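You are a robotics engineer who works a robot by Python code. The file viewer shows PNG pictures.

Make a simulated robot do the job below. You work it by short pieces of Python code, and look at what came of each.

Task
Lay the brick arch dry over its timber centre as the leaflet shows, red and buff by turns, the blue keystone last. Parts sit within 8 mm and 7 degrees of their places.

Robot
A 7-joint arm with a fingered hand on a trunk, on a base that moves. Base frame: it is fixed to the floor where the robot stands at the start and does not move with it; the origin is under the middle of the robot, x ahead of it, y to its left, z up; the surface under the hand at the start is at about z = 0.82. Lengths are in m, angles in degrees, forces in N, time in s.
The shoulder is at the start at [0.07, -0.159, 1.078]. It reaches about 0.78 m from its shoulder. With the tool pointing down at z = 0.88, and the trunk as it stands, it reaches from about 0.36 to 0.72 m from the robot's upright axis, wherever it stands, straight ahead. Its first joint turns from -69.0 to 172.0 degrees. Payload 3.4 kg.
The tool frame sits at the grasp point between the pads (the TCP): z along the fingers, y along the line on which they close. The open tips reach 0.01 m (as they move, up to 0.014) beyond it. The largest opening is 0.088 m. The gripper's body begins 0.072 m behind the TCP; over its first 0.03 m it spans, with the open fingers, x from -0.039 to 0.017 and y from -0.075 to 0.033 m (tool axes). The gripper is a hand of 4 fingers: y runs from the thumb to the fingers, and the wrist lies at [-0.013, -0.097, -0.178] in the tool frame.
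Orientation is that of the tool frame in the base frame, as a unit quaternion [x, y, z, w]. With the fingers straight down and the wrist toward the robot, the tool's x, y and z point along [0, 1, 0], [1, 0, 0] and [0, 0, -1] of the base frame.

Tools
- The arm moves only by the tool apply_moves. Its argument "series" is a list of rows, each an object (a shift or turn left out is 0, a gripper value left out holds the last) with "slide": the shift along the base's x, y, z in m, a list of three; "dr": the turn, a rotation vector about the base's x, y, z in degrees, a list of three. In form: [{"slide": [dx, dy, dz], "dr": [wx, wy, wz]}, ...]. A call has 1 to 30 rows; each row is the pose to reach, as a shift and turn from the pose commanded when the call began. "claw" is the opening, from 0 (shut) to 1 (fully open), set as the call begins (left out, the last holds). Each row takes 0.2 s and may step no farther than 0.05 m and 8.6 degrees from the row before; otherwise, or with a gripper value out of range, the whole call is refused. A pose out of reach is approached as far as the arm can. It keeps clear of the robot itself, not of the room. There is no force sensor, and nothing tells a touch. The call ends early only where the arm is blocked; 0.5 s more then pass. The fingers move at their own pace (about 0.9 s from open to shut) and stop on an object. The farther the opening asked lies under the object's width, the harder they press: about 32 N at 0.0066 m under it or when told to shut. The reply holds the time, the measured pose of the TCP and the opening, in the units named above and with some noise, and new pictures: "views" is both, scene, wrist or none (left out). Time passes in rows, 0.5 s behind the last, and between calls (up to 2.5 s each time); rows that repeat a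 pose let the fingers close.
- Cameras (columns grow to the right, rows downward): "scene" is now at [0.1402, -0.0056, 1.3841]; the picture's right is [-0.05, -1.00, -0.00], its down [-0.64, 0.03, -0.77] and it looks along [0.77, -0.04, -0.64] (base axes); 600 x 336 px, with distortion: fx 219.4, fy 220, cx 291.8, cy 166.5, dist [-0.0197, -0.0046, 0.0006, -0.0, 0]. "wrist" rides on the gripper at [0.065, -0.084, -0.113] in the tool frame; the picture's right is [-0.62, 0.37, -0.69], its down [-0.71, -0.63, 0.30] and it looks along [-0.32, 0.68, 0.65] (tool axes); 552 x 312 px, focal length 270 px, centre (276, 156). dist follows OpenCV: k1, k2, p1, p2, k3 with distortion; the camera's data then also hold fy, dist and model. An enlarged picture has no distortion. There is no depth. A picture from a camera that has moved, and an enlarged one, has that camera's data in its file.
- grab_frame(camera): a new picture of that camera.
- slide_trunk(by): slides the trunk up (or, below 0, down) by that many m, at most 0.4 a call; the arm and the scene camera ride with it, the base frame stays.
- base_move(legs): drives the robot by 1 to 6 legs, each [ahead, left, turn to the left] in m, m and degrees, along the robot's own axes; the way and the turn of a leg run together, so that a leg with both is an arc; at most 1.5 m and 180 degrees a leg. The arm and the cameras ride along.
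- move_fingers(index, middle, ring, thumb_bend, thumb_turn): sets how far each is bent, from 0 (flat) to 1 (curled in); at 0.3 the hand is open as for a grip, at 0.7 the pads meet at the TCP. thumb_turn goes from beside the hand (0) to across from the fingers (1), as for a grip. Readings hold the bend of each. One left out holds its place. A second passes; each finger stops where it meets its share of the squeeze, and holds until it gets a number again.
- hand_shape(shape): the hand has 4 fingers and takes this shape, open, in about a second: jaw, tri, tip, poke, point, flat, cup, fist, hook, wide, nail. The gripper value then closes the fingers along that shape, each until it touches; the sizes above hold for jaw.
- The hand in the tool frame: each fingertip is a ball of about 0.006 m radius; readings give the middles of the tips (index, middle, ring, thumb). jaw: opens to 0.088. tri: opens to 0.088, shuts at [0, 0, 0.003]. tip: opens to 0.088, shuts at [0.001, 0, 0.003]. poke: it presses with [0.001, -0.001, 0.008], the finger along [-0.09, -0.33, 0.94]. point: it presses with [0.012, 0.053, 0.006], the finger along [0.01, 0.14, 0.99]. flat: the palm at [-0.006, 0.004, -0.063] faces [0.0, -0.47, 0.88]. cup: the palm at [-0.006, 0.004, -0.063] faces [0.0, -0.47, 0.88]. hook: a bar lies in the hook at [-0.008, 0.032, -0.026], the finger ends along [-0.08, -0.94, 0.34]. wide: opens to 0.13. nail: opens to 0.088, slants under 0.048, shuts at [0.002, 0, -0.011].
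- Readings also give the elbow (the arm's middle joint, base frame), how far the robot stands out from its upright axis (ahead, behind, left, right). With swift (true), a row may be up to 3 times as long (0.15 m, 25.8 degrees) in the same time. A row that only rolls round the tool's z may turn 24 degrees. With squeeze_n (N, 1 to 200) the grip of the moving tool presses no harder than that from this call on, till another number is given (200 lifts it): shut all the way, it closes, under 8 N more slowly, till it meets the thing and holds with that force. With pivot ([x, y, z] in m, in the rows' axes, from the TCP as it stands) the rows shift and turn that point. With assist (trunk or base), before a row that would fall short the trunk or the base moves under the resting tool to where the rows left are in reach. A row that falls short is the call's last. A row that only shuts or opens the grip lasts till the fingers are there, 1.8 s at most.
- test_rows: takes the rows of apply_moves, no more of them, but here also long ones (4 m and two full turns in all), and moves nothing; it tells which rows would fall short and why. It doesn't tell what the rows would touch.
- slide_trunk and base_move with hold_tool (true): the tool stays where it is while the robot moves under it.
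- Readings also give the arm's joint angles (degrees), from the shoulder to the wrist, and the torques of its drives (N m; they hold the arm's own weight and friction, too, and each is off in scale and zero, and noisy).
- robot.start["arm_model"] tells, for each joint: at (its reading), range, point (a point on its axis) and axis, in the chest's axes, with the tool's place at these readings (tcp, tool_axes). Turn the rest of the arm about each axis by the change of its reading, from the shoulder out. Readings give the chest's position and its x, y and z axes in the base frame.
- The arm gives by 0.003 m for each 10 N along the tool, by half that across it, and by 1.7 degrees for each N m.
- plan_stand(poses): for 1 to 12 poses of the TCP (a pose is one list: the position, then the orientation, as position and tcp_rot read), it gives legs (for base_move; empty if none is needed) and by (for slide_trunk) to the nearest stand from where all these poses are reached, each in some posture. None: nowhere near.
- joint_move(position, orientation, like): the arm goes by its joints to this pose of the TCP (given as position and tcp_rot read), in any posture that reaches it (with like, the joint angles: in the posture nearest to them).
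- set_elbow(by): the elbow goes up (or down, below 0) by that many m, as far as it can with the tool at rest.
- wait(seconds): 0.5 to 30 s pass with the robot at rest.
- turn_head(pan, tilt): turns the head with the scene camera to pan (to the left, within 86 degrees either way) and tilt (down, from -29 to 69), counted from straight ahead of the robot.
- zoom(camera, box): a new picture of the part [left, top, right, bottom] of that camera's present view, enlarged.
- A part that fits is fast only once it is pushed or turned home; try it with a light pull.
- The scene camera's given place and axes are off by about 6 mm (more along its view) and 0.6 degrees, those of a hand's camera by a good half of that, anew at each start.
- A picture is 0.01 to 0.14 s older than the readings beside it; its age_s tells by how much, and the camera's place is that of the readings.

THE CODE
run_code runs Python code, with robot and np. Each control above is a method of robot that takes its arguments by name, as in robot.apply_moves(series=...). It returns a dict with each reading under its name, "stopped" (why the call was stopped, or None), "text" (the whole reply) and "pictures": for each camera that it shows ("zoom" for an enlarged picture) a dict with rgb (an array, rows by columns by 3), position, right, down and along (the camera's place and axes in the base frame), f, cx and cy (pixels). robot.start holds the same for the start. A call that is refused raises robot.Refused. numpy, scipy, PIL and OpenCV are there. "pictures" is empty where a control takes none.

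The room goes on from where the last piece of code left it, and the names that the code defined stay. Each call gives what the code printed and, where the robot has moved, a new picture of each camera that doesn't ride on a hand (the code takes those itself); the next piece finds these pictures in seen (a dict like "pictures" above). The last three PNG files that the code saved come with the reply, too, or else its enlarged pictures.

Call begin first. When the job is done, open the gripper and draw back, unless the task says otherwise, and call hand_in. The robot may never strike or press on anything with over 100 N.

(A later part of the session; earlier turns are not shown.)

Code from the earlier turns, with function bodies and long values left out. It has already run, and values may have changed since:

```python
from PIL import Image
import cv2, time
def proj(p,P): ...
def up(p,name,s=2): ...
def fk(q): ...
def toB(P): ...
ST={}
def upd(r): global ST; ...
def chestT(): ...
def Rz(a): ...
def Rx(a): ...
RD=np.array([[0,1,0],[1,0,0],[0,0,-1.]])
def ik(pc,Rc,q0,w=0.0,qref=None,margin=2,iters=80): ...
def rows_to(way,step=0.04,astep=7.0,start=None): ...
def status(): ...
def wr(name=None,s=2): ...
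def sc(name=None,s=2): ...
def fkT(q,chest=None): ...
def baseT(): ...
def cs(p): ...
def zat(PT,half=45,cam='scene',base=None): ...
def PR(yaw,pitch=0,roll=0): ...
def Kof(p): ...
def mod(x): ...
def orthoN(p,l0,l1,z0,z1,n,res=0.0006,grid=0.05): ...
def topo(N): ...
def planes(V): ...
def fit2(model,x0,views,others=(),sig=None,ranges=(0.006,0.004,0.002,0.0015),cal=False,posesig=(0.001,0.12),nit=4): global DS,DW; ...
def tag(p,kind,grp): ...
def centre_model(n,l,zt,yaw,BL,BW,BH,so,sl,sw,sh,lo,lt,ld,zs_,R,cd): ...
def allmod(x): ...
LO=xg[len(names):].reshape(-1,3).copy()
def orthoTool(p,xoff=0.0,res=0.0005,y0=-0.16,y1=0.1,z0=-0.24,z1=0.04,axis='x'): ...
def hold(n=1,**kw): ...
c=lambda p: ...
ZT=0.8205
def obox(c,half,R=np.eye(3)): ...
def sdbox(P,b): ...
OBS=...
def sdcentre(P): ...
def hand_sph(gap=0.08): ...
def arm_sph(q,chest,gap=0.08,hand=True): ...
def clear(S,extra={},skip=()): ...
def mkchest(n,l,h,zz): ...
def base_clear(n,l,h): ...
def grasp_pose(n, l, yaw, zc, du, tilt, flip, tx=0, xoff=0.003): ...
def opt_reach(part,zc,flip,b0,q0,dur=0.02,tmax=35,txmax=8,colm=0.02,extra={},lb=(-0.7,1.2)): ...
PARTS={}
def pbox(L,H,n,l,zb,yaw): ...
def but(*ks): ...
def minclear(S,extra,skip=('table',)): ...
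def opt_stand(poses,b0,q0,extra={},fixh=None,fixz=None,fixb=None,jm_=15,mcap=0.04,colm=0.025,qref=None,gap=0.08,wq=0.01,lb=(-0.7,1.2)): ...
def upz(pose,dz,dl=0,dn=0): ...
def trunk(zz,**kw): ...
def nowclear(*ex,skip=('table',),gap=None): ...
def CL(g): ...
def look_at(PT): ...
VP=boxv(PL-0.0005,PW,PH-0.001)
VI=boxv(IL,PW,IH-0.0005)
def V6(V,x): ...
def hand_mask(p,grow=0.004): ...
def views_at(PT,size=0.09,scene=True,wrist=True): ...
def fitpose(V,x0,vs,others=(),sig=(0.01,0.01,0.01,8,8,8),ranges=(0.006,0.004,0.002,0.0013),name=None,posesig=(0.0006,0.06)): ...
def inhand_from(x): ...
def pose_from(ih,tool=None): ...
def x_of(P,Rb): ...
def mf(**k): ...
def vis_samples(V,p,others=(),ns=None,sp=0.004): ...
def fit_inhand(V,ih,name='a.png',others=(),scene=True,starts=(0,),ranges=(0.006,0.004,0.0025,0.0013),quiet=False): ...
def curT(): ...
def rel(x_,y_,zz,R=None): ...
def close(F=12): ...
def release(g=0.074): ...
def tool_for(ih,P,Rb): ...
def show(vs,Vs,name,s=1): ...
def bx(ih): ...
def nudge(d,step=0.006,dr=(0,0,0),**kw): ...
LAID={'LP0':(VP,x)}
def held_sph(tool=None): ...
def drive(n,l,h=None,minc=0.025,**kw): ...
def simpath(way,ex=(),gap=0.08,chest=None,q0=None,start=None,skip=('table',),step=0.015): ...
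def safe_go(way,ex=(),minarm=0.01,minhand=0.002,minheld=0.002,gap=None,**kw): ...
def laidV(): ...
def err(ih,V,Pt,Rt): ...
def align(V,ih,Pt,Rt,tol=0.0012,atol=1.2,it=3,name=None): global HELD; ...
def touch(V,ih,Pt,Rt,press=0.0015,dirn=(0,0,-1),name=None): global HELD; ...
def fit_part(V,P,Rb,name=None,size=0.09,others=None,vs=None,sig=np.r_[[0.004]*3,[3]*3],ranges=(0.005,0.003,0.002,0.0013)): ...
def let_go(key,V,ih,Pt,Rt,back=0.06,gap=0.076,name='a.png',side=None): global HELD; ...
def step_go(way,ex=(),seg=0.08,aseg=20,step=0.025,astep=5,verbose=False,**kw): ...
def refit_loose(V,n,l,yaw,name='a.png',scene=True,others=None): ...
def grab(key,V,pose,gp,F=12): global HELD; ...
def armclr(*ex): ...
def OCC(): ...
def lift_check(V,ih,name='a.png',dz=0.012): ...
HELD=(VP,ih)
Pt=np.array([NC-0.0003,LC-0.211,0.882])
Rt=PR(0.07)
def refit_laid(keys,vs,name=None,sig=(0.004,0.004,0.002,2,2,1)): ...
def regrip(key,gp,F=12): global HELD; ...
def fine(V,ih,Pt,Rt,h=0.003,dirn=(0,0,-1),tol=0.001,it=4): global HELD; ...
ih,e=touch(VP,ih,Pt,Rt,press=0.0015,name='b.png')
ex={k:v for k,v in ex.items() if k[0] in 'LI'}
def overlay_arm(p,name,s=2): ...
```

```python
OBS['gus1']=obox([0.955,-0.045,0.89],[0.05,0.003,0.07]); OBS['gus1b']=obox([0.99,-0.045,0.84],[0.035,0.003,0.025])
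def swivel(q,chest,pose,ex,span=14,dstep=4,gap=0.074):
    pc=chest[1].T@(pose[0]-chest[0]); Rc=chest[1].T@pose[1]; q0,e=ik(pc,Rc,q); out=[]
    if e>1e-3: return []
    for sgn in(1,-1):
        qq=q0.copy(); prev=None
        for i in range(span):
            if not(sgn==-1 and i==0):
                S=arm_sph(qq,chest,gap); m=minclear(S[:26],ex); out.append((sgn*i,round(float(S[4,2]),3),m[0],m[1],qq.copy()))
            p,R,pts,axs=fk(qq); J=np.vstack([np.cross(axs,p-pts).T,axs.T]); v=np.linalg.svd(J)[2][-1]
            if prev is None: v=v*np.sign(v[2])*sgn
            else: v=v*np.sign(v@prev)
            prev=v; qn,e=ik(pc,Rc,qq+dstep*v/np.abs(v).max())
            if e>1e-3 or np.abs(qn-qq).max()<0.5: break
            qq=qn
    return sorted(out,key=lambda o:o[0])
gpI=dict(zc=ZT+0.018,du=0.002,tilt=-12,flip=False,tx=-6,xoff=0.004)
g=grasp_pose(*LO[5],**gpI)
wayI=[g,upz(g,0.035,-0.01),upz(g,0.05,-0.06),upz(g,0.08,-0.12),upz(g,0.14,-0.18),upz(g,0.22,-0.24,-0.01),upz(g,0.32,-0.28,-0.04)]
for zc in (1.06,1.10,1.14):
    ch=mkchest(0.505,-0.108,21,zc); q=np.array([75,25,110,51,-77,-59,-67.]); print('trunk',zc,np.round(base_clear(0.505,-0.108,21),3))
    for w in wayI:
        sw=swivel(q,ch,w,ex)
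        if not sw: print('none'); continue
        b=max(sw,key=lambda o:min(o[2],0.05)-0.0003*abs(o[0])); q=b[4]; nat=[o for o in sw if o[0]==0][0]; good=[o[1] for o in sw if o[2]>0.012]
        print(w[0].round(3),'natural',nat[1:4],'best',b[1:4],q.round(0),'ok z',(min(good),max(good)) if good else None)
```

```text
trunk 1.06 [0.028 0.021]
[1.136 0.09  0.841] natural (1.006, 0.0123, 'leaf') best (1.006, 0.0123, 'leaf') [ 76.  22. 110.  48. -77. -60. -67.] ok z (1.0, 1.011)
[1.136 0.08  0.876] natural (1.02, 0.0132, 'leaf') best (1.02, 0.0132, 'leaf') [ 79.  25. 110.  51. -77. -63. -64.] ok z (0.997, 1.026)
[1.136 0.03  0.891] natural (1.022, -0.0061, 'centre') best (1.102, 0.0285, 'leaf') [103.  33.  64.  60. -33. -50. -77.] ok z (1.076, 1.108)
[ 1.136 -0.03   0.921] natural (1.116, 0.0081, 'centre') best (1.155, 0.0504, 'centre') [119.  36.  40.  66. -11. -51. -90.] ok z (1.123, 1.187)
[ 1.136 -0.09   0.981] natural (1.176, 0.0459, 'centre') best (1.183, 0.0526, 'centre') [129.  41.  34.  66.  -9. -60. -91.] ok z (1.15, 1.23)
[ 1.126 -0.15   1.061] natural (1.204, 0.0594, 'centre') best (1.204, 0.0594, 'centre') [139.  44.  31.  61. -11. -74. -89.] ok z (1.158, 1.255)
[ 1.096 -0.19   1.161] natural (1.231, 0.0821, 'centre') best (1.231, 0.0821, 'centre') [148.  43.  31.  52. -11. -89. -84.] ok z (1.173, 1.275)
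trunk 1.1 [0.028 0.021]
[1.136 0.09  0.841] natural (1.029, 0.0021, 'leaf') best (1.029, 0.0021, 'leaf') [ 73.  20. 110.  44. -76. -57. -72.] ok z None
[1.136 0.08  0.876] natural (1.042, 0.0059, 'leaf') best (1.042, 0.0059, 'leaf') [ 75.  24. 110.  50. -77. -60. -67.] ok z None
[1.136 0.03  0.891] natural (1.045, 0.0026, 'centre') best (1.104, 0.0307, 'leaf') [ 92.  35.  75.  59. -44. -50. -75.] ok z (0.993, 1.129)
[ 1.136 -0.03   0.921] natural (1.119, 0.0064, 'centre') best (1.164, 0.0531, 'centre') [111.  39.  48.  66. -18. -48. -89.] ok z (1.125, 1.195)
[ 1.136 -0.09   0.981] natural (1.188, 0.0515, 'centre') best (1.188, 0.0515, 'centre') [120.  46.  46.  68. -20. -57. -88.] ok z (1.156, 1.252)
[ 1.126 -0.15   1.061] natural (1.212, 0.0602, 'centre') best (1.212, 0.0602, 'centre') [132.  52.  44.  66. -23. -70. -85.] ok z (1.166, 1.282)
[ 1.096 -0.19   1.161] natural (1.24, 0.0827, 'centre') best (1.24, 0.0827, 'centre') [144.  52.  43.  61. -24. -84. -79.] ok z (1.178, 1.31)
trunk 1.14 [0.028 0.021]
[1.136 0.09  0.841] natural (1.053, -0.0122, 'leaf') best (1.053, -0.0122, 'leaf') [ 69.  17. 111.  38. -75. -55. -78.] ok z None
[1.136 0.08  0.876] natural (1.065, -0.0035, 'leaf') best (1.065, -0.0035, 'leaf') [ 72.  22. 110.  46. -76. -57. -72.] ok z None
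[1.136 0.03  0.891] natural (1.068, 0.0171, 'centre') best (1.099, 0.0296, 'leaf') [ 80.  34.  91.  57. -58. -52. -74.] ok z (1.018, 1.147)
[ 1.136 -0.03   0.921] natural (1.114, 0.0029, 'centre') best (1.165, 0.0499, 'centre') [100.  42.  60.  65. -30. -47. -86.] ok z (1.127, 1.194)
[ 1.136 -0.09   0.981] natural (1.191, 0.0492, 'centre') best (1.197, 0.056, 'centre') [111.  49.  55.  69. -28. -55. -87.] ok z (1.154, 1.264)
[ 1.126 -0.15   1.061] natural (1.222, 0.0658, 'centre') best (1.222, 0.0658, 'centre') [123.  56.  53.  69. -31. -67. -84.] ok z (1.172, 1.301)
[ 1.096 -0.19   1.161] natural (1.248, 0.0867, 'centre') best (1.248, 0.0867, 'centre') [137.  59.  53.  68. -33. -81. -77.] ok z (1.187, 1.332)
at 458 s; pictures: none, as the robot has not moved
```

```python
def arm_sph(q,chest,gap=0.08,hand=True):
    cp,cR=chest; p,R,pts,axs=fk(q); P=pts@cR.T+cp; p=cR@p+cp; R=cR@R; S=[]
    for t,r_ in zip(np.linspace(0,1,5),(0.046,0.046,0.044,0.042,0.047)): S.append(list(P[2]+(P[3]-P[2])*t)+[r_])
    S.append(list(P[1])+[0.055]); S.append(list((P[3]+P[4])/2)+[0.04])
    for t in np.linspace(0,0.9,13): S.append(list(P[4]+(P[5]-P[4])*t)+[0.037-0.011*t])
    S=np.array(S)
    if hand: H=hand_sph(gap); H[4,3]=0.021; S=np.vstack([S,np.c_[H[:,:3]@R.T+p,H[:,3]]])
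    return S
for tilt,tx,st in [(-12,-6,(0.505,-0.108,21,1.06)),(-10,-9,(0.51,-0.106,21,1.06)),(-6,-9,(0.51,-0.106,21,1.06))]:
    g=grasp_pose(*LO[5],ZT+0.018,0.002,tilt,False,tx,0.004); ch=mkchest(*st); print(tilt,tx,st,np.round(base_clear(*st[:3]),3))
    for dz,dl in [(0,0),(0.03,-0.004),(0.04,-0.02),(0.04,-0.035),(0.04,-0.05),(0.04,-0.07)]:
        sw=swivel(np.array([90,28,90,53,-57,-55,-70.]),ch,upz(g,dz,dl),ex,span=10,dstep=6)
        print(dz,dl,' '.join('%.2f:%d%s'%(o[1],o[2]*1000,o[3][0]) for o in sw if 0.98<o[1]<1.16))
```

```text
-12 -6 (0.505, -0.108, 21, 1.06) [0.028 0.021]
0 0 1.10:-27l 1.09:-23l 1.09:-18l 1.08:-14l 1.07:-9l 1.07:-5l 1.06:-2l 1.05:1l 1.04:4l 1.04:7l 1.03:9l 1.02:11l 1.01:12l 1.00:12l 0.99:11l 0.99:10l
0.03 -0.004 1.12:-19l 1.11:-19l 1.10:-18l 1.10:-16l 1.09:-12l 1.08:-9l 1.08:-5l 1.07:-1l 1.06:1l 1.05:4l 1.04:6l 1.03:8l 1.02:9l 1.01:9l 1.01:9l 1.00:9l 0.99:7l 0.98:4l
0.04 -0.02 1.13:-5l 1.12:-5l 1.11:-4l 1.11:-3l 1.10:-1l 1.09:1l 1.08:4l 1.07:7l 1.06:10l 1.06:13l 1.05:15l 1.04:17l 1.03:18l 1.02:18l 1.01:18l 1.00:18l 0.99:16l 0.98:11L
0.04 -0.035 1.13:2l 1.12:4l 1.12:5l 1.11:7l 1.10:9l 1.09:12l 1.08:15l 1.07:17l 1.07:20l 1.06:23l 1.05:23c 1.04:20c 1.03:19c 1.02:19c 1.01:20c 1.00:22c 0.99:17L 0.98:8L
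0.04 -0.05 1.13:11l 1.13:13l 1.12:15l 1.11:17l 1.10:19l 1.09:22l 1.08:25l 1.08:26c 1.07:20c 1.06:15c 1.05:11c 1.04:8c 1.03:6c 1.02:5c 1.01:6c 1.00:9c 0.99:13c
0.04 -0.07 1.14:25l 1.13:27l 1.12:29l 1.11:31l 1.10:33l 1.09:27c 1.09:19c 1.08:12c 1.07:5c 1.06:0c 1.04:-4c 1.03:-7c 1.02:-9c 1.01:-10c 1.00:-9c 0.99:-7c 0.99:-3c
-10 -9 (0.51, -0.106, 21, 1.06) [0.023 0.019]
0 0 1.09:-17l 1.09:-13l 1.08:-8l 1.08:-3l 1.07:0l 1.06:4l 1.05:7l 1.05:11l 1.04:14l 1.03:16l 1.02:18l 1.01:19l 1.00:20l 1.00:20l 0.99:17L 0.98:10L
0.03 -0.004 1.11:-14l 1.11:-12l 1.10:-9l 1.09:-6l 1.09:-2l 1.08:1l 1.07:5l 1.06:8l 1.05:11l 1.04:14l 1.04:16l 1.03:17l 1.02:18l 1.01:18l 1.00:18l 0.99:17l 0.98:14L
0.04 -0.02 1.12:0l 1.12:1l 1.11:3l 1.10:5l 1.09:8l 1.09:11l 1.08:14l 1.07:17l 1.06:20l 1.05:23l 1.04:25l 1.03:26l 1.02:27l 1.01:27l 1.00:27l 0.99:24L 0.99:15L
0.04 -0.035 1.13:9l 1.12:11l 1.11:13l 1.10:16l 1.10:19l 1.09:21l 1.08:25l 1.07:28l 1.06:27c 1.05:23c 1.04:19c 1.03:17c 1.02:16c 1.01:16c 1.00:17c 0.99:20c 0.98:13L
0.04 -0.05 1.13:19l 1.12:21l 1.11:24l 1.11:26l 1.10:29l 1.09:32l 1.08:28c 1.07:21c 1.06:15c 1.05:11c 1.04:7c 1.03:4c 1.02:3c 1.01:3c 1.00:4c 0.99:7c 0.98:11c
0.04 -0.07 1.13:33l 1.12:35l 1.12:38l 1.11:39c 1.10:30c 1.09:21c 1.08:13c 1.07:7c 1.06:1c 1.05:-3c 1.04:-7c 1.03:-10c 1.02:-12c 1.01:-13c 1.00:-12c 0.99:-9c 0.98:-5c
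-6 -9 (0.51, -0.106, 21, 1.06) [0.023 0.019]
0 0 1.08:-23l 1.08:-18l 1.07:-14l 1.07:-10l 1.06:-6l 1.06:-2l 1.05:0l 1.04:3l 1.04:6l 1.03:8l 1.02:10l 1.02:11l 1.01:10l 1.00:8l 1.00:5l 0.99:2l 0.98:-1l
0.03 -0.004 1.10:-20l 1.10:-18l 1.09:-15l 1.09:-11l 1.08:-7l 1.07:-3l 1.07:0l 1.06:3l 1.05:5l 1.04:8l 1.04:10l 1.03:11l 1.02:11l 1.01:11l 1.01:10l 1.00:8l 1.00:4l 0.99:0l 0.98:-5l
0.04 -0.02 1.11:-4l 1.11:-3l 1.10:-1l 1.10:1l 1.09:4l 1.08:7l 1.07:10l 1.07:13l 1.06:16l 1.05:18l 1.04:20l 1.03:22l 1.02:22l 1.02:22l 1.01:22l 1.00:20l 0.99:18l 0.99:15l 0.98:9l
0.04 -0.035 1.12:6l 1.11:8l 1.11:11l 1.10:13l 1.09:16l 1.08:19l 1.07:22l 1.07:25l 1.06:27l 1.05:30l 1.04:31l 1.03:31c 1.02:31c 1.02:31c 1.01:32c 1.00:29L 0.99:21L 0.98:13L
0.04 -0.05 1.12:16l 1.12:19l 1.11:21l 1.10:24l 1.09:27l 1.08:30l 1.08:33l 1.07:32c 1.06:28c 1.05:23c 1.04:20c 1.03:18c 1.02:17c 1.01:17c 1.01:19c 1.00:21c 0.99:18L 0.98:10L
0.04 -0.07 1.13:31l 1.12:34l 1.11:37l 1.10:39l 1.09:38c 1.09:30c 1.08:24c 1.07:18c 1.06:12c 1.05:8c 1.04:5c 1.03:2c 1.02:1c 1.01:1c 1.00:2c 1.00:4c 0.99:8c
at 458 s; pictures: none, as the robot has not moved
```

```python
gpI=dict(zc=ZT+0.0168,du=0.002,tilt=-10,flip=False,tx=-9,xoff=0.004)
g=grasp_pose(*LO[5],**gpI)
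safe_go([([0.78,-0.33,1.24],Rz(75)@RD)])
print(drive(0.33,-0.125,21)); print(drive(0.46,-0.118)); print(drive(0.497,-0.112,21)); b=baseT(); print(b,base_clear(*b)); status()
```

```text
[ 0.3295 -0.1247 20.8437]
[ 0.4625 -0.1174 20.6451]
[ 0.499  -0.1127 20.6371]
[ 0.499  -0.1127 20.6371] (np.float64(0.03473621211993222), np.float64(0.026151364805964417))
tcp [ 1.0403 -0.0461  1.239 ] rotvec vs RD [-0.1 -0.  96. ] gap 0.0765 q [125.2, 40.5, 77.3, 65.9, -42.7, -84.7, -45.6] chest [ 0.499  -0.1127  1.18  ] hd 20.6 elbow [ 0.8544 -0.3171  1.3076]
at 465 s; pictures: scene
```

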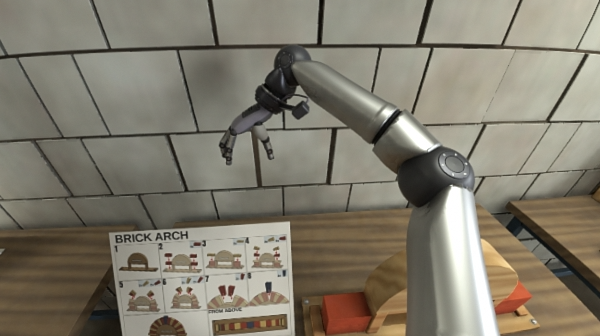

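```python
print(drive(0.509,-0.106)); b=baseT(); print(b,base_clear(*b))
step_go([upz(g,0.33,-0.20,-0.02),upz(g,0.22,-0.19,0)],['I1'])
trunk(1.062,hold_tool=True); status(); print(armclr('I1')); look_at([1.0,-0.15,1.02])
ch=chestT()
for dz,dl in [(0,0),(0.03,-0.004),(0.04,-0.02),(0.04,-0.035),(0.04,-0.05),(0.04,-0.07),(0.05,-0.10)]:
    sw=swivel(np.array([90,28,90,53,-57,-55,-70.]),ch,upz(g,dz,dl),ex,span=12,dstep=6)
    print(dz,dl,' '.join('%.2f:%d%s'%(o[1],o[2]*1000,o[3][0]) for o in sw if 0.98<o[1]<1.19))
```

```text
[ 0.5061 -0.1068 20.6371]
[ 0.5061 -0.1068 20.6371] (np.float64(0.027653969867053152), np.float64(0.0202783890124221))
least arm clearance on the way (0.0735, 'centre', 4)
tcp [ 1.1358 -0.0991  1.0603] rotvec vs RD [  0.7 -15.   98.3] gap 0.0765 q [113.3, 47.1, 79.6, 55.3, -40.7, -79.7, -71.9] chest [ 0.5076 -0.1067  1.0668] hd 20.6 elbow [ 0.8772 -0.3318  1.1462]
{'centre': (0.022, 4)}
0 0 1.10:-30l 1.10:-25l 1.09:-20l 1.09:-15l 1.08:-11l 1.07:-7l 1.07:-3l 1.06:0l 1.05:4l 1.05:7l 1.04:9l 1.03:12l 1.02:13l 1.02:14l 1.01:15l 1.00:14l 0.99:14l 0.99:12l
0.03 -0.004 1.12:-16l 1.12:-17l 1.11:-16l 1.11:-15l 1.10:-12l 1.09:-8l 1.09:-5l 1.08:-1l 1.07:2l 1.06:5l 1.06:8l 1.05:10l 1.04:12l 1.03:13l 1.02:14l 1.01:14l 1.01:14l 1.00:12l 0.99:10l 0.98:7l
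0.04 -0.02 1.13:-3l 1.13:-3l 1.12:-2l 1.12:0l 1.11:1l 1.10:3l 1.09:5l 1.09:8l 1.08:11l 1.07:15l 1.06:17l 1.05:20l 1.04:21l 1.03:23l 1.02:23l 1.02:24l 1.01:23l 1.00:22l 0.99:20L 0.98:12L
0.04 -0.035 1.14:3l 1.13:5l 1.13:7l 1.12:9l 1.11:11l 1.10:14l 1.10:16l 1.09:19l 1.08:22l 1.07:25l 1.06:28l 1.05:27c 1.04:23c 1.03:21c 1.02:20c 1.01:20c 1.01:21c 1.00:24c 0.99:17L 0.98:9L
0.04 -0.05 1.14:13l 1.14:15l 1.13:17l 1.12:20l 1.11:22l 1.11:25l 1.10:27l 1.09:30l 1.08:31c 1.07:25c 1.06:19c 1.05:14c 1.04:11c 1.03:8c 1.02:7c 1.01:7c 1.00:8c 1.00:10c 0.99:15c
0.04 -0.07 1.15:26l 1.14:29l 1.13:31l 1.12:34l 1.12:36l 1.11:39l 1.10:33c 1.09:25c 1.08:17c 1.07:10c 1.06:4c 1.05:0c 1.04:-4c 1.03:-7c 1.02:-8c 1.01:-9c 1.00:-8c 0.99:-5c 0.98:-1c
0.05 -0.1 1.15:48l 1.15:51l 1.14:53l 1.13:46c 1.12:37c 1.11:27c 1.10:17c 1.09:8c 1.09:0c 1.08:-6c 1.07:-13c 1.06:-18c 1.05:-23c 1.04:-26c 1.03:-29c 1.02:-30c 1.01:-29c 1.00:-27c 0.99:-23c
at 474 s; pictures: scene
```

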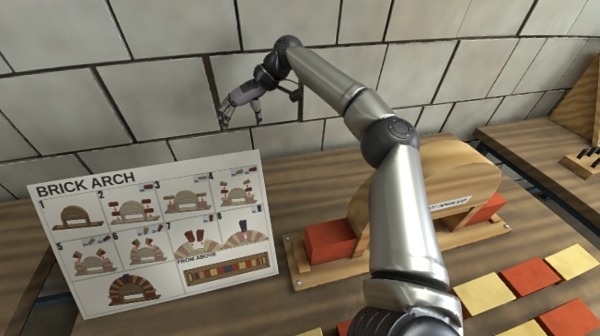

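```python
upd(robot.set_elbow(by=0.045)); status(); print(armclr('I1'))
ch=chestT()
for tilt,du in [(-10,0.002),(-12,0.002),(-14,0.002),(-16,0.002),(-12,-0.006),(-16,0.012)]:
    g=grasp_pose(*LO[5],ZT+0.0168,du,tilt,False,-9,0.004); o=[]
    for dz,dl in [(0,0),(0.03,-0.004),(0.04,-0.02),(0.04,-0.035),(0.04,-0.05),(0.04,-0.07)]:
        sw=swivel(np.array([90,28,90,53,-57,-55,-70.]),ch,upz(g,dz,dl),ex,span=10,dstep=6); b=max(sw,key=lambda o:o[2]); o.append('%.3f:%d%s'%(b[1],b[2]*1000,b[3][0]))
    print(tilt,du,o)
```

```text
tcp [ 1.1357 -0.1014  1.06  ] rotvec vs RD [  0.7 -15.   98.4] gap 0.0765 q [127.8, 42.1, 48.0, 55.5, -16.8, -74.4, -81.8] chest [ 0.5071 -0.1061  1.0645] hd 20.6 elbow [ 0.8631 -0.3246  1.1877]
{}
-10 0.002 ['1.008:15l', '1.013:14l', '1.015:24l', '1.061:28l', '1.080:31c', '1.108:39l']
-12 0.002 ['1.006:19l', '1.019:17l', '1.013:26l', '1.071:26l', '1.090:30l', '1.109:38c']
-14 0.002 ['0.995:21l', '1.008:19l', '1.041:23c', '1.072:25c', '1.092:29c', '1.119:37l']
-16 0.002 ['1.002:23l', '0.996:21l', '1.052:21c', '1.083:24l', '1.102:28l', '1.121:37l']
-12 -0.006 ['0.995:22l', '0.999:20l', '1.052:22l', '1.073:24c', '1.093:28c', '1.122:36l']
-16 0.012 ['1.004:19l', '1.018:18l', '1.002:26c', '1.070:27l', '1.089:31l', '1.116:37l']
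at 475 s; pictures: scene
```

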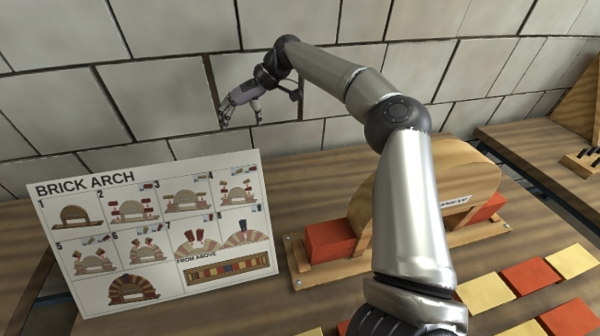

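```python
def guided(way,exk=(),seg=0.02,cap=0.04,minc=0.011,verbose=True,step=0.01,**kw):
    for p,R in rows_to([(w[0],w[1] if len(w)>1 else None) for w in way],seg,8):
        E={k:v for k,v in but(*exk).items() if k[0] in 'LIR'}; ch=chestT(); q=np.array(ST['joint angles']); gap=ST['finger_gap']
        pc,Rc=fkT(q); sw=swivel(q,ch,(pc,Rc),E,span=9,dstep=4,gap=gap); cand=[]
        for o in sw:
            qn,e=ik(ch[1].T@(p-ch[0]),ch[1].T@R,o[4])
            if e>1e-3: continue
            mn=minclear(arm_sph(qn,ch,gap)[:26],E)[0]; between=min(x[2] for x in sw if min(0,o[0])<=x[0]<=max(0,o[0]))
            if between<minc-0.002 and o[0]!=0: continue
            cand.append((min(mn,o[2]+0.003,cap)-0.0004*abs(o[0])-(0.001 if o[0] else 0),o,mn))
        sc_,o,mn=max(cand,key=lambda c:c[0]); z0=[x[1] for x in sw if x[0]==0][0]
        if mn<minc: raise RuntimeError('no room %s %s'%(mn,o[:4]))
        if o[0]!=0 and abs(o[1]-z0)>0.003: upd(robot.set_elbow(by=float(o[1]-z0)))
        m0=nowclear(*exk)[0]
        safe_go([(p,R)],exk,minarm=minc-0.002,step=step,**kw)
        if verbose: print(p.round(3),'elbow %+.3f'%(o[1]-z0),m0[:2],'->',nowclear(*exk)[0],'ez %.3f cz %.3f'%(ST['elbow'][2],chestT()[0][2]))
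gpI=dict(zc=ZT+0.0168,du=-0.004,tilt=-12,flip=False,tx=-9,xoff=0.004)
g=grasp_pose(*LO[5],**gpI)
guided([upz(g,0.14,-0.17),upz(g,0.07,-0.12)],['I1'],seg=0.04,step=0.02)
guided([upz(g,0.042,-0.07)],['I1'])
LO[5]=refit_loose(VI,*LO[5],scene=False); overlay_arm(cs(sc()),'b.png')
```

```text
[ 1.134 -0.095  1.033] elbow +0.000 (0.0573, 'centre') -> (0.0499, 'centre', 3) ez 1.184 cz 1.065
[ 1.132 -0.088  1.006] elbow +0.000 (0.0499, 'centre') -> (0.0411, 'centre', 3) ez 1.171 cz 1.065
[ 1.13  -0.081  0.979] elbow +0.007 (0.049, 'centre') -> (0.0432, 'centre', 3) ez 1.170 cz 1.063
[ 1.13  -0.065  0.956] elbow +0.000 (0.0432, 'centre') -> (0.042, 'centre', 4) ez 1.164 cz 1.063
[ 1.13  -0.048  0.933] elbow +0.000 (0.042, 'centre') -> (0.0398, 'centre', 4) ez 1.157 cz 1.063
[ 1.13  -0.031  0.909] elbow +0.006 (0.0439, 'centre') -> (0.0429, 'centre', 4) ez 1.148 cz 1.065
[ 1.13  -0.015  0.9  ] elbow +0.000 (0.0429, 'centre') -> (0.0468, 'centre', 4) ez 1.146 cz 1.065
[1.13  0.002 0.891] elbow +0.000 (0.0468, 'centre') -> (0.0444, 'leaf', 13) ez 1.140 cz 1.065
[1.13  0.019 0.881] elbow -0.011 (0.0448, 'centre') -> (0.0336, 'leaf', 12) ez 1.127 cz 1.065
refit d [ 0.0002 -0.0002 -0.0004  0.2023] inl 0.86 n 114
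at 486 s; pictures: scene, a.png, b.png
```

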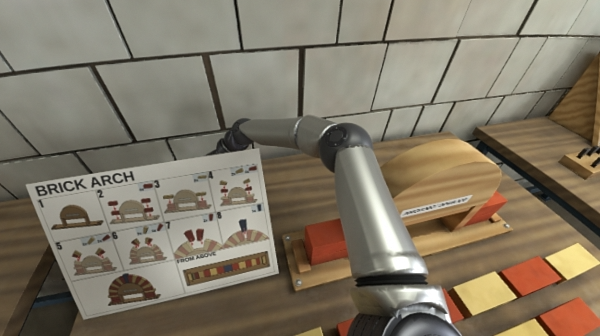

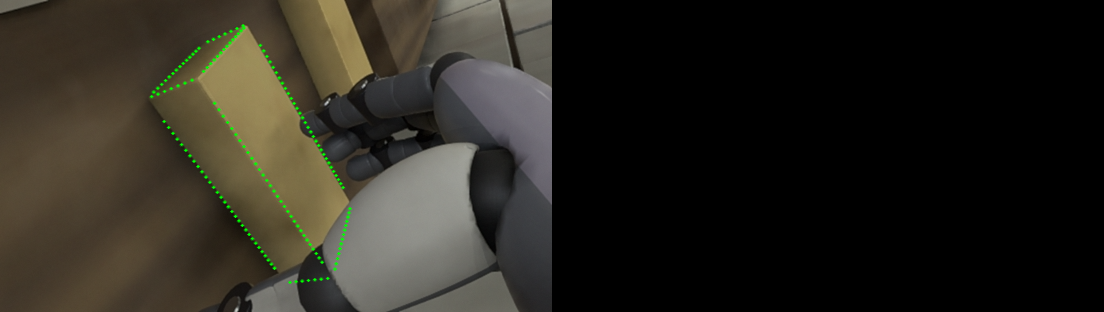

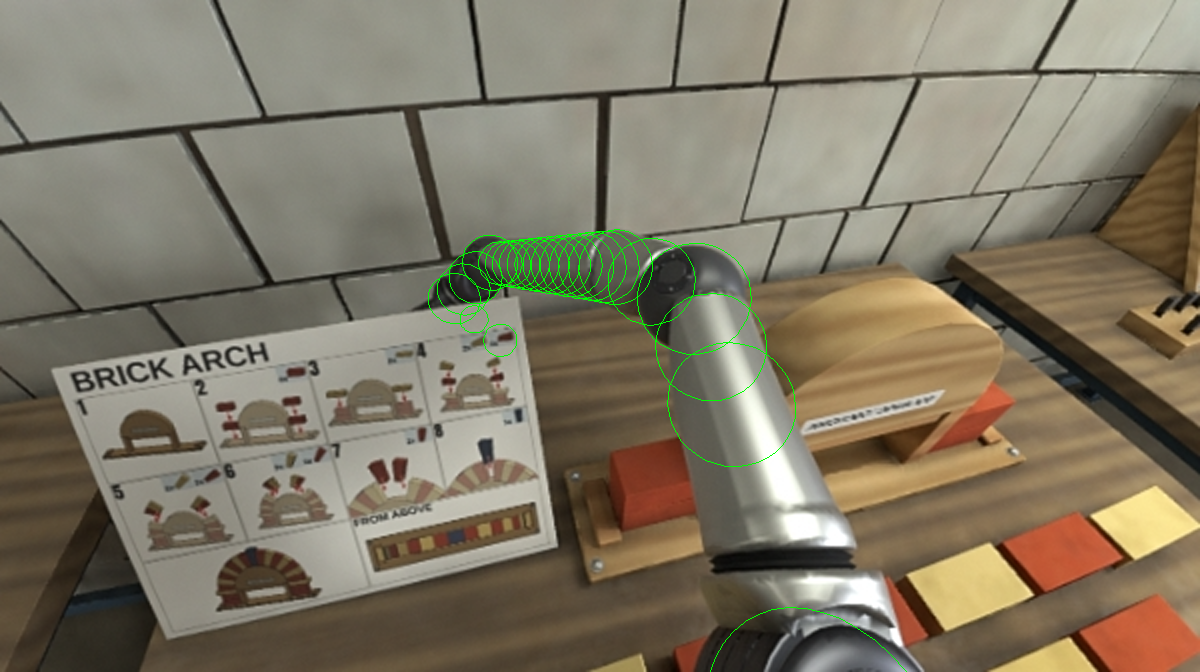

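```python
g=grasp_pose(*LO[5],**gpI)
guided([upz(g,0.035,-0.035),upz(g,0.026,-0.004)],['I1'],seg=0.011)
overlay_arm(cs(sc()),'b.png'); wr('a.png')
```

```text
[1.13  0.032 0.878] elbow -0.017 (0.0345, 'centre') -> (0.0308, 'leaf', 12) ez 1.109 cz 1.065
[1.13  0.043 0.876] elbow -0.012 (0.0304, 'centre') -> (0.0263, 'leaf', 11) ez 1.098 cz 1.065
[1.131 0.053 0.874] elbow -0.019 (0.024, 'centre') -> (0.0239, 'leaf', 11) ez 1.079 cz 1.061
[1.131 0.064 0.871] elbow -0.013 (0.0251, 'centre') -> (0.0215, 'leaf', 10) ez 1.067 cz 1.065
[1.131 0.074 0.868] elbow -0.020 (0.0232, 'centre') -> (0.0204, 'leaf', 10) ez 1.046 cz 1.048
[1.131 0.084 0.865] elbow -0.034 (0.0217, 'leaf') -> (0.0162, 'leaf', 9) ez 1.040 cz 1.036
at 497 s; pictures: scene, b.png, a.png
```

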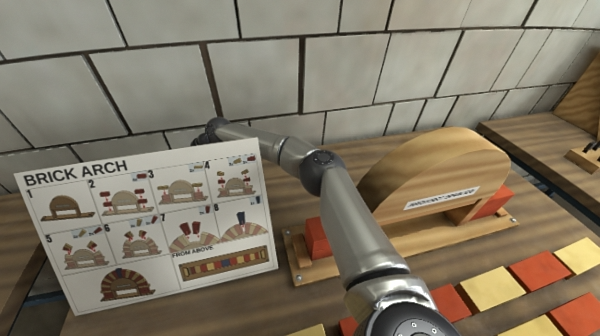

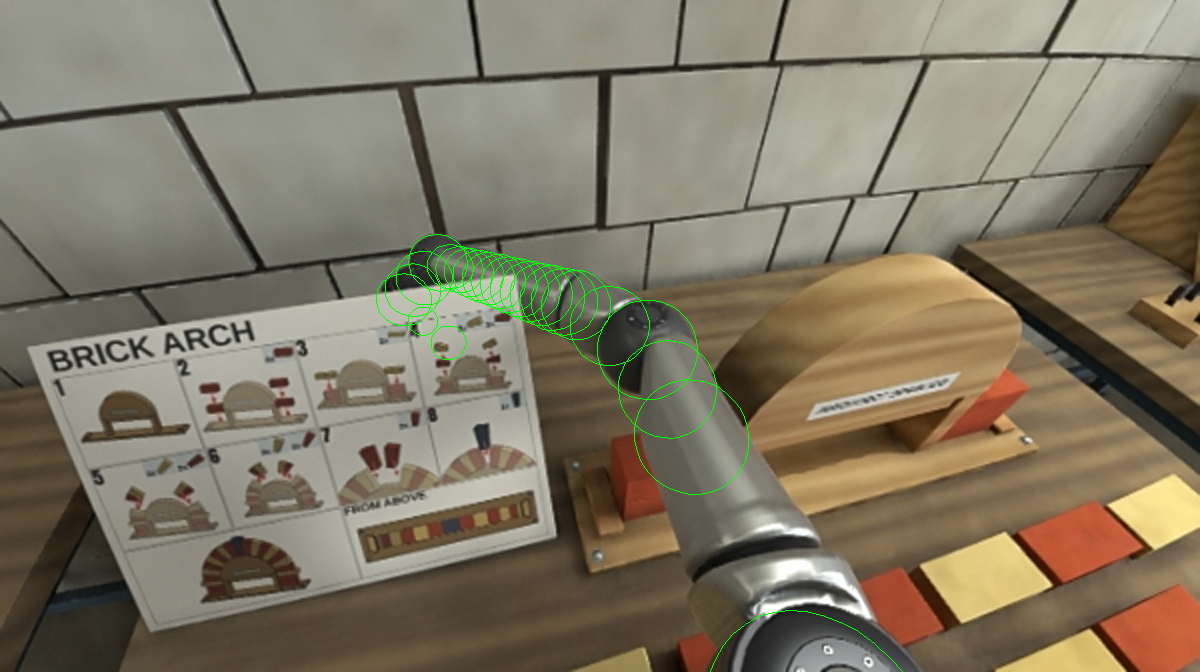

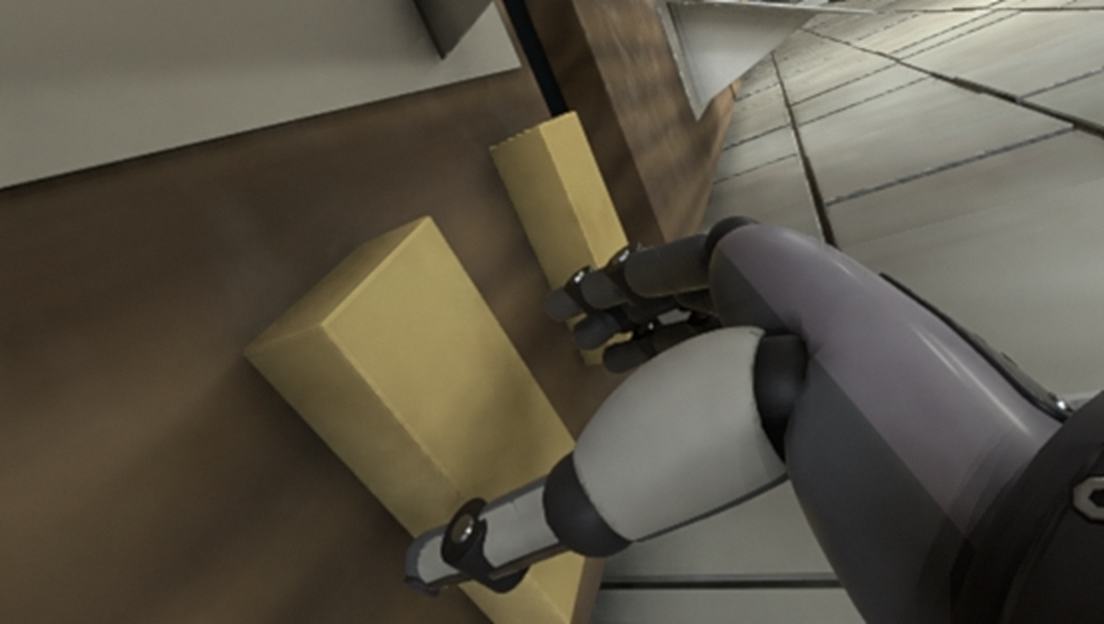

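```python
status(); print(ST['trunk travel left (down, up)'],ST['joint torques'])
print(simpath([upz(g,0.026,-0.012)],['I1'],0.076))
nudge([0,-0.009,0]); status(); print(armclr('I1'))
upd(robot.slide_trunk(by=0.012,hold_tool=True)); status(); print(armclr('I1'))
```

```text
tcp [1.131  0.0849 0.8646] rotvec vs RD [ -0.9 -16.9  98.4] gap 0.0765 q [91.0, 28.2, 85.4, 55.3, -51.3, -52.9, -68.6] chest [ 0.5061 -0.1052  1.0362] hd 20.6 elbow [ 0.9075 -0.2378  1.0399]
[-0.66, 0.18] [14.9, 0.04, 4.85, -0.62, 0.45, 0.42, 0.13]
{'e': 0.0001, 'jm': 52, 'arm': (0.0215, 'leaf', 10, [1.131, 0.076, 0.865]), 'hand': (0.0864, 'I0', 20, [1.131, 0.076, 0.865]), 'held': (1,), 'q': [91.0, 29.0, 86.0, 56.0, -51.0, -53.0, -70.0]}
tcp [1.1306 0.0742 0.8646] rotvec vs RD [ -1.  -16.9  98.4] gap 0.0765 q [91.1, 29.9, 85.3, 56.7, -51.1, -53.0, -69.0] chest [ 0.5061 -0.1053  1.0362] hd 20.6 elbow [ 0.91   -0.2481  1.0403]
{'leaf': (0.022, 10), 'gus1': (0.03, 24), 'table': (0.031, 50), 'centre': (0.027, 4)}
tcp [1.1306 0.0741 0.8647] rotvec vs RD [ -1.  -16.8  98.4] gap 0.0765 q [91.7, 29.8, 83.4, 56.6, -49.3, -52.4, -69.7] chest [ 0.507  -0.1054  1.04  ] hd 20.6 elbow [ 0.9051 -0.2465  1.0434]
{'leaf': (0.021, 10), 'gus1': (0.031, 24), 'table': (0.031, 50), 'centre': (0.03, 4)}
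at 498 s; pictures: scene
```

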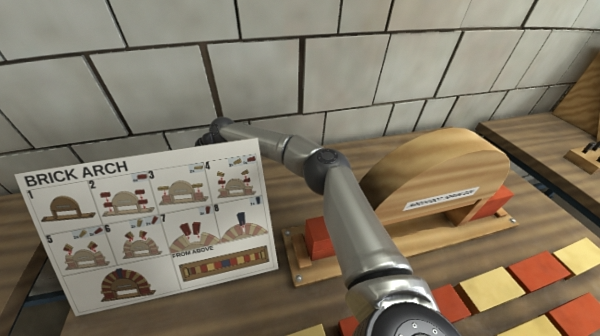

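```python
r=upd(robot.slide_trunk(by=0.02,hold_tool=True)); print(r['text'][-300:]); status(); print(armclr('I1'))
hold(3); status()
for dl in (-0.012,-0.008,-0.004,0):
    print(dl,simpath([upz(g,0.026,dl),upz(g,0.0,dl)],['I1'],0.086))
```

```text
0374, 1.0533]
trunk travel left (down, up): [-0.682, 0.158]
robot x, y, heading: [0.5151, 0.0128, 33.5]
stands out: [0.686, 0.254, 0.266, 0.34]
chest position: [0.518, 0.01, 1.0509]
chest axes: [[0.834, 0.5517, -0.0011], [-0.5517, 0.834, 0.0011], [0.0015, -0.0003, 1.0]]
head pan, tilt: [-34.1, 43.0]
tcp [1.1307 0.0741 0.8644] rotvec vs RD [ -1.  -16.8  98.4] gap 0.0765 q [91.9, 29.5, 80.6, 56.4, -46.5, -50.7, -71.6] chest [ 0.5073 -0.1054  1.0509] hd 20.6 elbow [ 0.9072 -0.2451  1.0533]
{'leaf': (0.019, 10), 'gus1': (0.031, 24), 'table': (0.032, 50), 'centre': (0.035, 4)}
tcp [1.1306 0.0742 0.8647] rotvec vs RD [ -1.  -16.8  98.5] gap 0.0765 q [91.9, 29.5, 80.5, 56.4, -46.4, -50.7, -71.6] chest [ 0.5073 -0.1054  1.0508] hd 20.6 elbow [ 0.9072 -0.2451  1.0533]
-0.012 {'e': 0.0, 'jm': 52, 'arm': (0.0182, 'leaf', 10, [1.131, 0.076, 0.865]), 'hand': (0.0786, 'I0', 20, [1.131, 0.076, 0.839]), 'held': (1,), 'q': [89.0, 29.0, 81.0, 55.0, -46.0, -49.0, -74.0]}
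-0.008 {'e': 0.0001, 'jm': 51, 'arm': (0.0158, 'leaf', 9, [1.131, 0.08, 0.865]), 'hand': (0.0746, 'I0', 20, [1.131, 0.08, 0.839]), 'held': (1,), 'q': [89.0, 28.0, 81.0, 54.0, -46.0, -49.0, -74.0]}
-0.004 {'e': 0.0, 'jm': 50, 'arm': (0.0128, 'leaf', 9, [1.131, 0.084, 0.865]), 'hand': (0.0706, 'I0', 20, [1.131, 0.084, 0.839]), 'held': (1,), 'q': [89.0, 27.0, 81.0, 54.0, -46.0, -49.0, -74.0]}
0 {'e': 0.0, 'jm': 49, 'arm': (0.01, 'leaf', 9, [1.131, 0.088, 0.865]), 'hand': (0.0666, 'I0', 20, [1.131, 0.088, 0.839]), 'held': (1,), 'q': [89.0, 26.0, 81.0, 53.0, -46.0, -49.0, -74.0]}
at 500 s; pictures: scene
```

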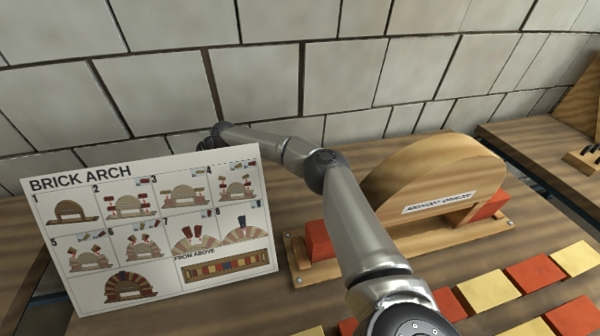

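```python
hold(1,claw=1.0,squeeze_n=6); print(ST['fingertips'])
p,R=curT(); nudge(upz(g,0.024,-0.008)[0]-p,0.004); print(curT()[0]-g[0],nowclear('I1')[0],chestT()[0][2])
for i in range(2):
    nudge([0,0,-0.0115],0.004); print(curT()[0]-g[0],nowclear('I1')[0],chestT()[0][2],ST['joint torques'])
ih=inhand_from([LO[5][0],LO[5][1],ZT,LO[5][2],0,0]); ih=fit_inhand(VI,ih,'a.png',scene=False)
p,R=curT(); print((np.array(ST['fingertips'])@R.T+p-[LO[5][0],LO[5][1],ZT])@PR(LO[5][2]))
```

```text
[[0.0051, 0.0489, 0.0014], [-0.0099, 0.0503, 0.0033], [-0.0233, 0.0503, 0.0004], [-0.0006, -0.05, 0.0011]]
[ 0.0007 -0.0083  0.0239] (0.015, 'leaf', 9) 1.0508
[-0.     -0.0073  0.0137] (0.0177, 'leaf', 9) 1.0508 [14.33, -0.93, 4.68, -0.94, 0.46, 0.46, 0.08]
[ 0.0008 -0.0073 -0.0001] (0.0205, 'leaf', 9) 1.0508 [14.23, -0.97, 4.78, -0.97, 0.41, 0.48, 0.12]
in-hand change (u,v,z mm; deg) [ 1.   1.9 -2.3] [ 0.4 -0.1 -0.1] inl 0.99 n 77
[[-0.0148  0.0407  0.024 ]
 [ 0.0003  0.0423  0.0255]
 [ 0.0128  0.0417  0.031 ]
 [-0.0066 -0.0571  0.01  ]]
at 513 s; pictures: scene, a.png
```

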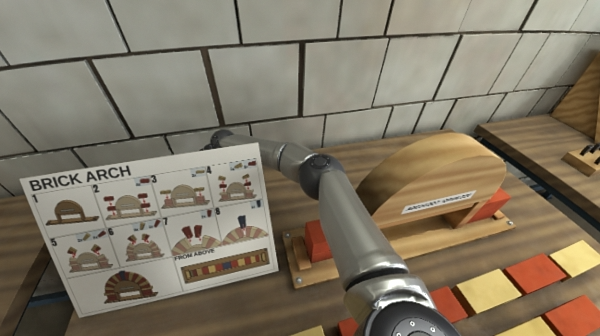

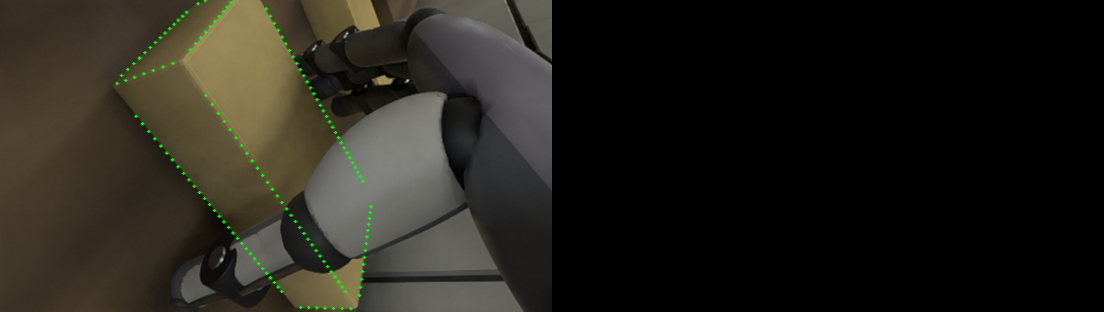

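```python
hold(2,claw=0.0,squeeze_n=7); print(ST['finger_gap'],ST['fingertips'])
ih=fit_inhand(VI,ih,None,scene=False); print(bx(ih))
p,R=curT(); guided([(p+[0,-0.03,0.001],R)],['I1'],seg=0.011,step=0.005)
ih=fit_inhand(VI,ih,'a.png',scene=False); print(bx(ih),ST['finger_gap'],ST['fingertips'])
```

```text
0.0555 [[0.0049, 0.0401, 0.0039], [-0.0086, 0.0399, 0.0032], [-0.0232, 0.0394, -0.0003], [0.0003, -0.0262, 0.0027]]
in-hand change (u,v,z mm; deg) [ 0.2 -0.9 -0.8] [ 0.  -0.  -0.1] inl 0.99 n 69
[ 1.14    0.0913  0.8176 98.1463  0.1328  0.361 ]
[1.131 0.071 0.84 ] elbow -0.006 (0.022, 'leaf') -> (0.0274, 'centre', 4) ez 1.039 cz 1.054
[1.131 0.061 0.84 ] elbow +0.013 (0.0244, 'leaf') -> (0.0267, 'centre', 4) ez 1.047 cz 1.064
[1.131 0.051 0.84 ] elbow +0.019 (0.0267, 'leaf') -> (0.0266, 'centre', 4) ez 1.062 cz 1.068
in-hand change (u,v,z mm; deg) [0.3 0.6 0.1] [ 0.  -0.1  0.5] inl 1.00 n 68
[ 1.1407  0.0622  0.8189 98.6511  0.2978  0.2936] 0.0552 [[0.0047, 0.0399, 0.0023], [-0.0089, 0.0404, 0.0032], [-0.0232, 0.0394, -0.0003], [-0.0001, -0.025, 0.0018]]
at 523 s; pictures: scene, a.png
```

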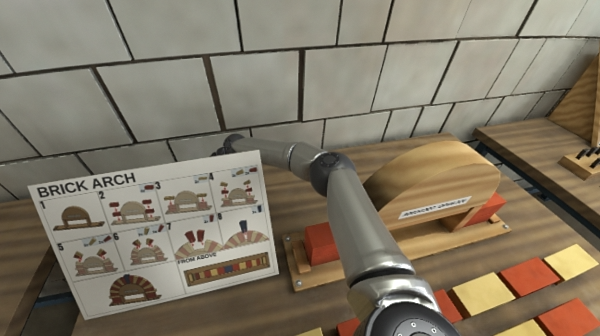

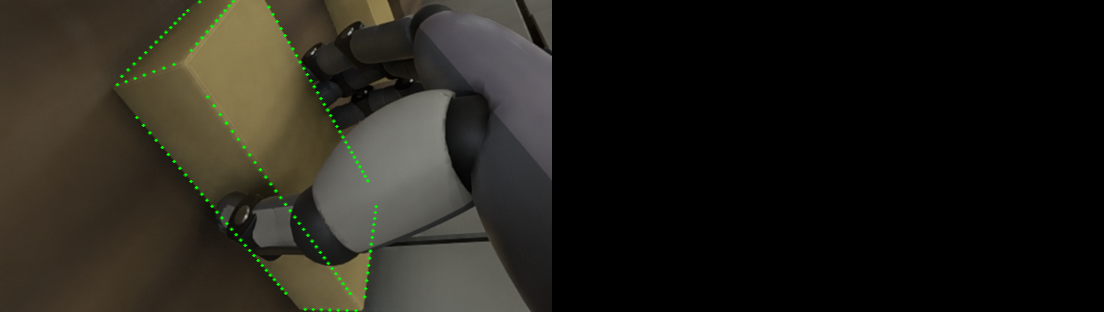

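```python
p,R=curT(); guided([(p+[0,-0.06,0.0],R)],['I1'],seg=0.0125,step=0.006)
p,R=curT(); p[2]=0.840; guided([(p+[0,-0.10,0.0],R)],['I1'],seg=0.025,step=0.008)
ih=fit_inhand(VI,ih,'a.png',scene=False); print(bx(ih),ST['finger_gap'],ST['fingertips']); status()
```

```text
[1.132 0.039 0.841] elbow +0.017 (0.0302, 'leaf') -> (0.0266, 'centre', 4) ez 1.078 cz 1.084
[1.132 0.027 0.841] elbow +0.017 (0.0266, 'centre') -> (0.0172, 'centre', 4) ez 1.075 cz 1.084
[1.132 0.015 0.841] elbow +0.029 (0.0173, 'centre') -> (0.0147, 'centre', 4) ez 1.076 cz 1.083
Traceback (most recent call last):
  File "code95", line 2, in <module>
    p,R=curT(); guided([(p+[0,-0.06,0.0],R)],['I1'],seg=0.0125,step=0.006)
                ~~~~~~^^^^^^^^^^^^^^^^^^^^^^^^^^^^^^^^^^^^^^^^^^^^^^^^^^^^
  File "code89", line 16, in guided
    safe_go([(p,R)],exk,minarm=minc-0.002,step=step,**kw)
    ~~~~~~~^^^^^^^^^^^^^^^^^^^^^^^^^^^^^^^^^^^^^^^^^^^^^^
  File "code67", line 6, in safe_go
    if s['arm'][0]<minarm or s['hand'][0]<minhand or s['held'][0]<minheld: raise RuntimeError('tight %s'%s)
                                                                           ^^^^^^^^^^^^^^^^^^^^^^^^^^^^^^^^
RuntimeError: tight {'e': 0.0001, 'jm': 60, 'arm': (0.0035, 'centre', 4, [1.132, 0.003, 0.841]), 'hand': (0.0929, 'gus1b', 28, [1.132, 0.003, 0.841]), 'held': (1,), 'q': [90.0, 40.0, 72.0, 63.0, -36.0, -46.0, -85.0]}
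at 528 s; pictures: scene
```

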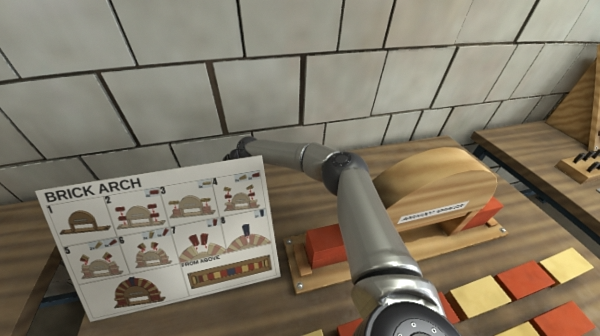

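```python
status(); print(armclr('I1'))
r=upd(robot.set_elbow(by=0.03)); print(r['text']); status(); print(armclr('I1'))
```

```text
tcp [1.1316 0.0209 0.8405] rotvec vs RD [ -1.2 -16.7  98.6] gap 0.0552 q [90.7, 37.1, 71.4, 61.7, -36.2, -45.5, -83.3] chest [ 0.5077 -0.1016  1.0838] hd 20.7 elbow [ 0.901  -0.2827  1.0733]
{'leaf': (0.05, 11), 'table': (0.009, 50), 'centre': (0.015, 4)}
time: 528.8
position: [1.0986, 0.2731, 0.8415]
tcp_rot: [-0.189, 0.974, 0.094, 0.087]
finger_gap: 0.0552
shape: jaw
bend: [0.39, 0.39, 0.39, 0.51, 1.0]
fingertips: [[0.005, 0.0397, 0.0042], [-0.0089, 0.0404, 0.0032], [-0.0221, 0.0408, -0.0001], [0.0004, -0.026, 0.0015]]
joint angles: [90.7, 37.2, 71.4, 61.8, -36.2, -45.5, -83.3]
joint torques: [13.87, 6.36, 3.91, -1.6, 0.35, 0.12, 0.13]
elbow: [0.9413, -0.0754, 1.0733]
trunk travel left (down, up): [-0.706, 0.134]
robot x, y, heading: [0.5151, 0.0128, 33.5]
stands out: [0.667, 0.254, 0.266, 0.373]
chest position: [0.5176, 0.0139, 1.0838]
chest axes: [[0.834, 0.5518, -0.0034], [-0.5518, 0.834, -0.0024], [0.0015, 0.0039, 1.0]]
head pan, tilt: [-34.1, 43.0]
tcp [1.1316 0.0208 0.8404] rotvec vs RD [ -1.2 -16.7  98.6] gap 0.0552 q [90.7, 37.2, 71.4, 61.8, -36.2, -45.5, -83.3] chest [ 0.5077 -0.1015  1.0838] hd 20.6 elbow [ 0.901  -0.2827  1.0733]
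{'table': (0.009, 50), 'centre': (0.015, 4)}
at 529 s; pictures: scene
```

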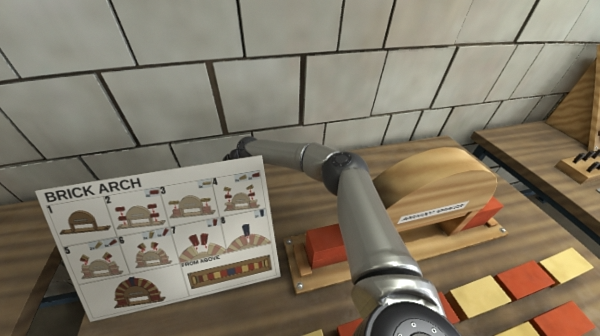

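```python
zz=zat([0.88,-0.32,1.06],60); up(zz,'a.png')
for i in range(3):
    nudge([0,0.006,0],0.003); print(curT()[0],ST['joint torques'],nowclear('I1')[0],chestT()[0])
ih=fit_inhand(VI,ih,'b.png',scene=False); print(bx(ih))
```

```text
[1.1331 0.0215 0.8409] [13.17, 0.25, 5.18, -2.09, 0.55, 0.6, 0.18] (0.0154, 'centre', 4) [ 0.5075 -0.104   1.0829]
[1.1314 0.0267 0.8403] [14.07, -1.78, 5.16, -1.34, 0.64, 0.39, 0.05] (0.0194, 'centre', 4) [ 0.5076 -0.1056  1.0844]
[1.1309 0.0324 0.8408] [14.76, -0.71, 4.93, -0.26, 0.56, 0.38, 0.19] (0.0235, 'centre', 4) [ 0.5079 -0.1055  1.0844]
in-hand change (u,v,z mm; deg) [ 0.  -1.2 -0.5] [ 0.1 -0.  -0.6] inl 1.00 n 71
[ 1.1398  0.0421  0.8184 97.9716  0.0834  0.3278]
at 532 s; pictures: scene, a.png, b.png
```

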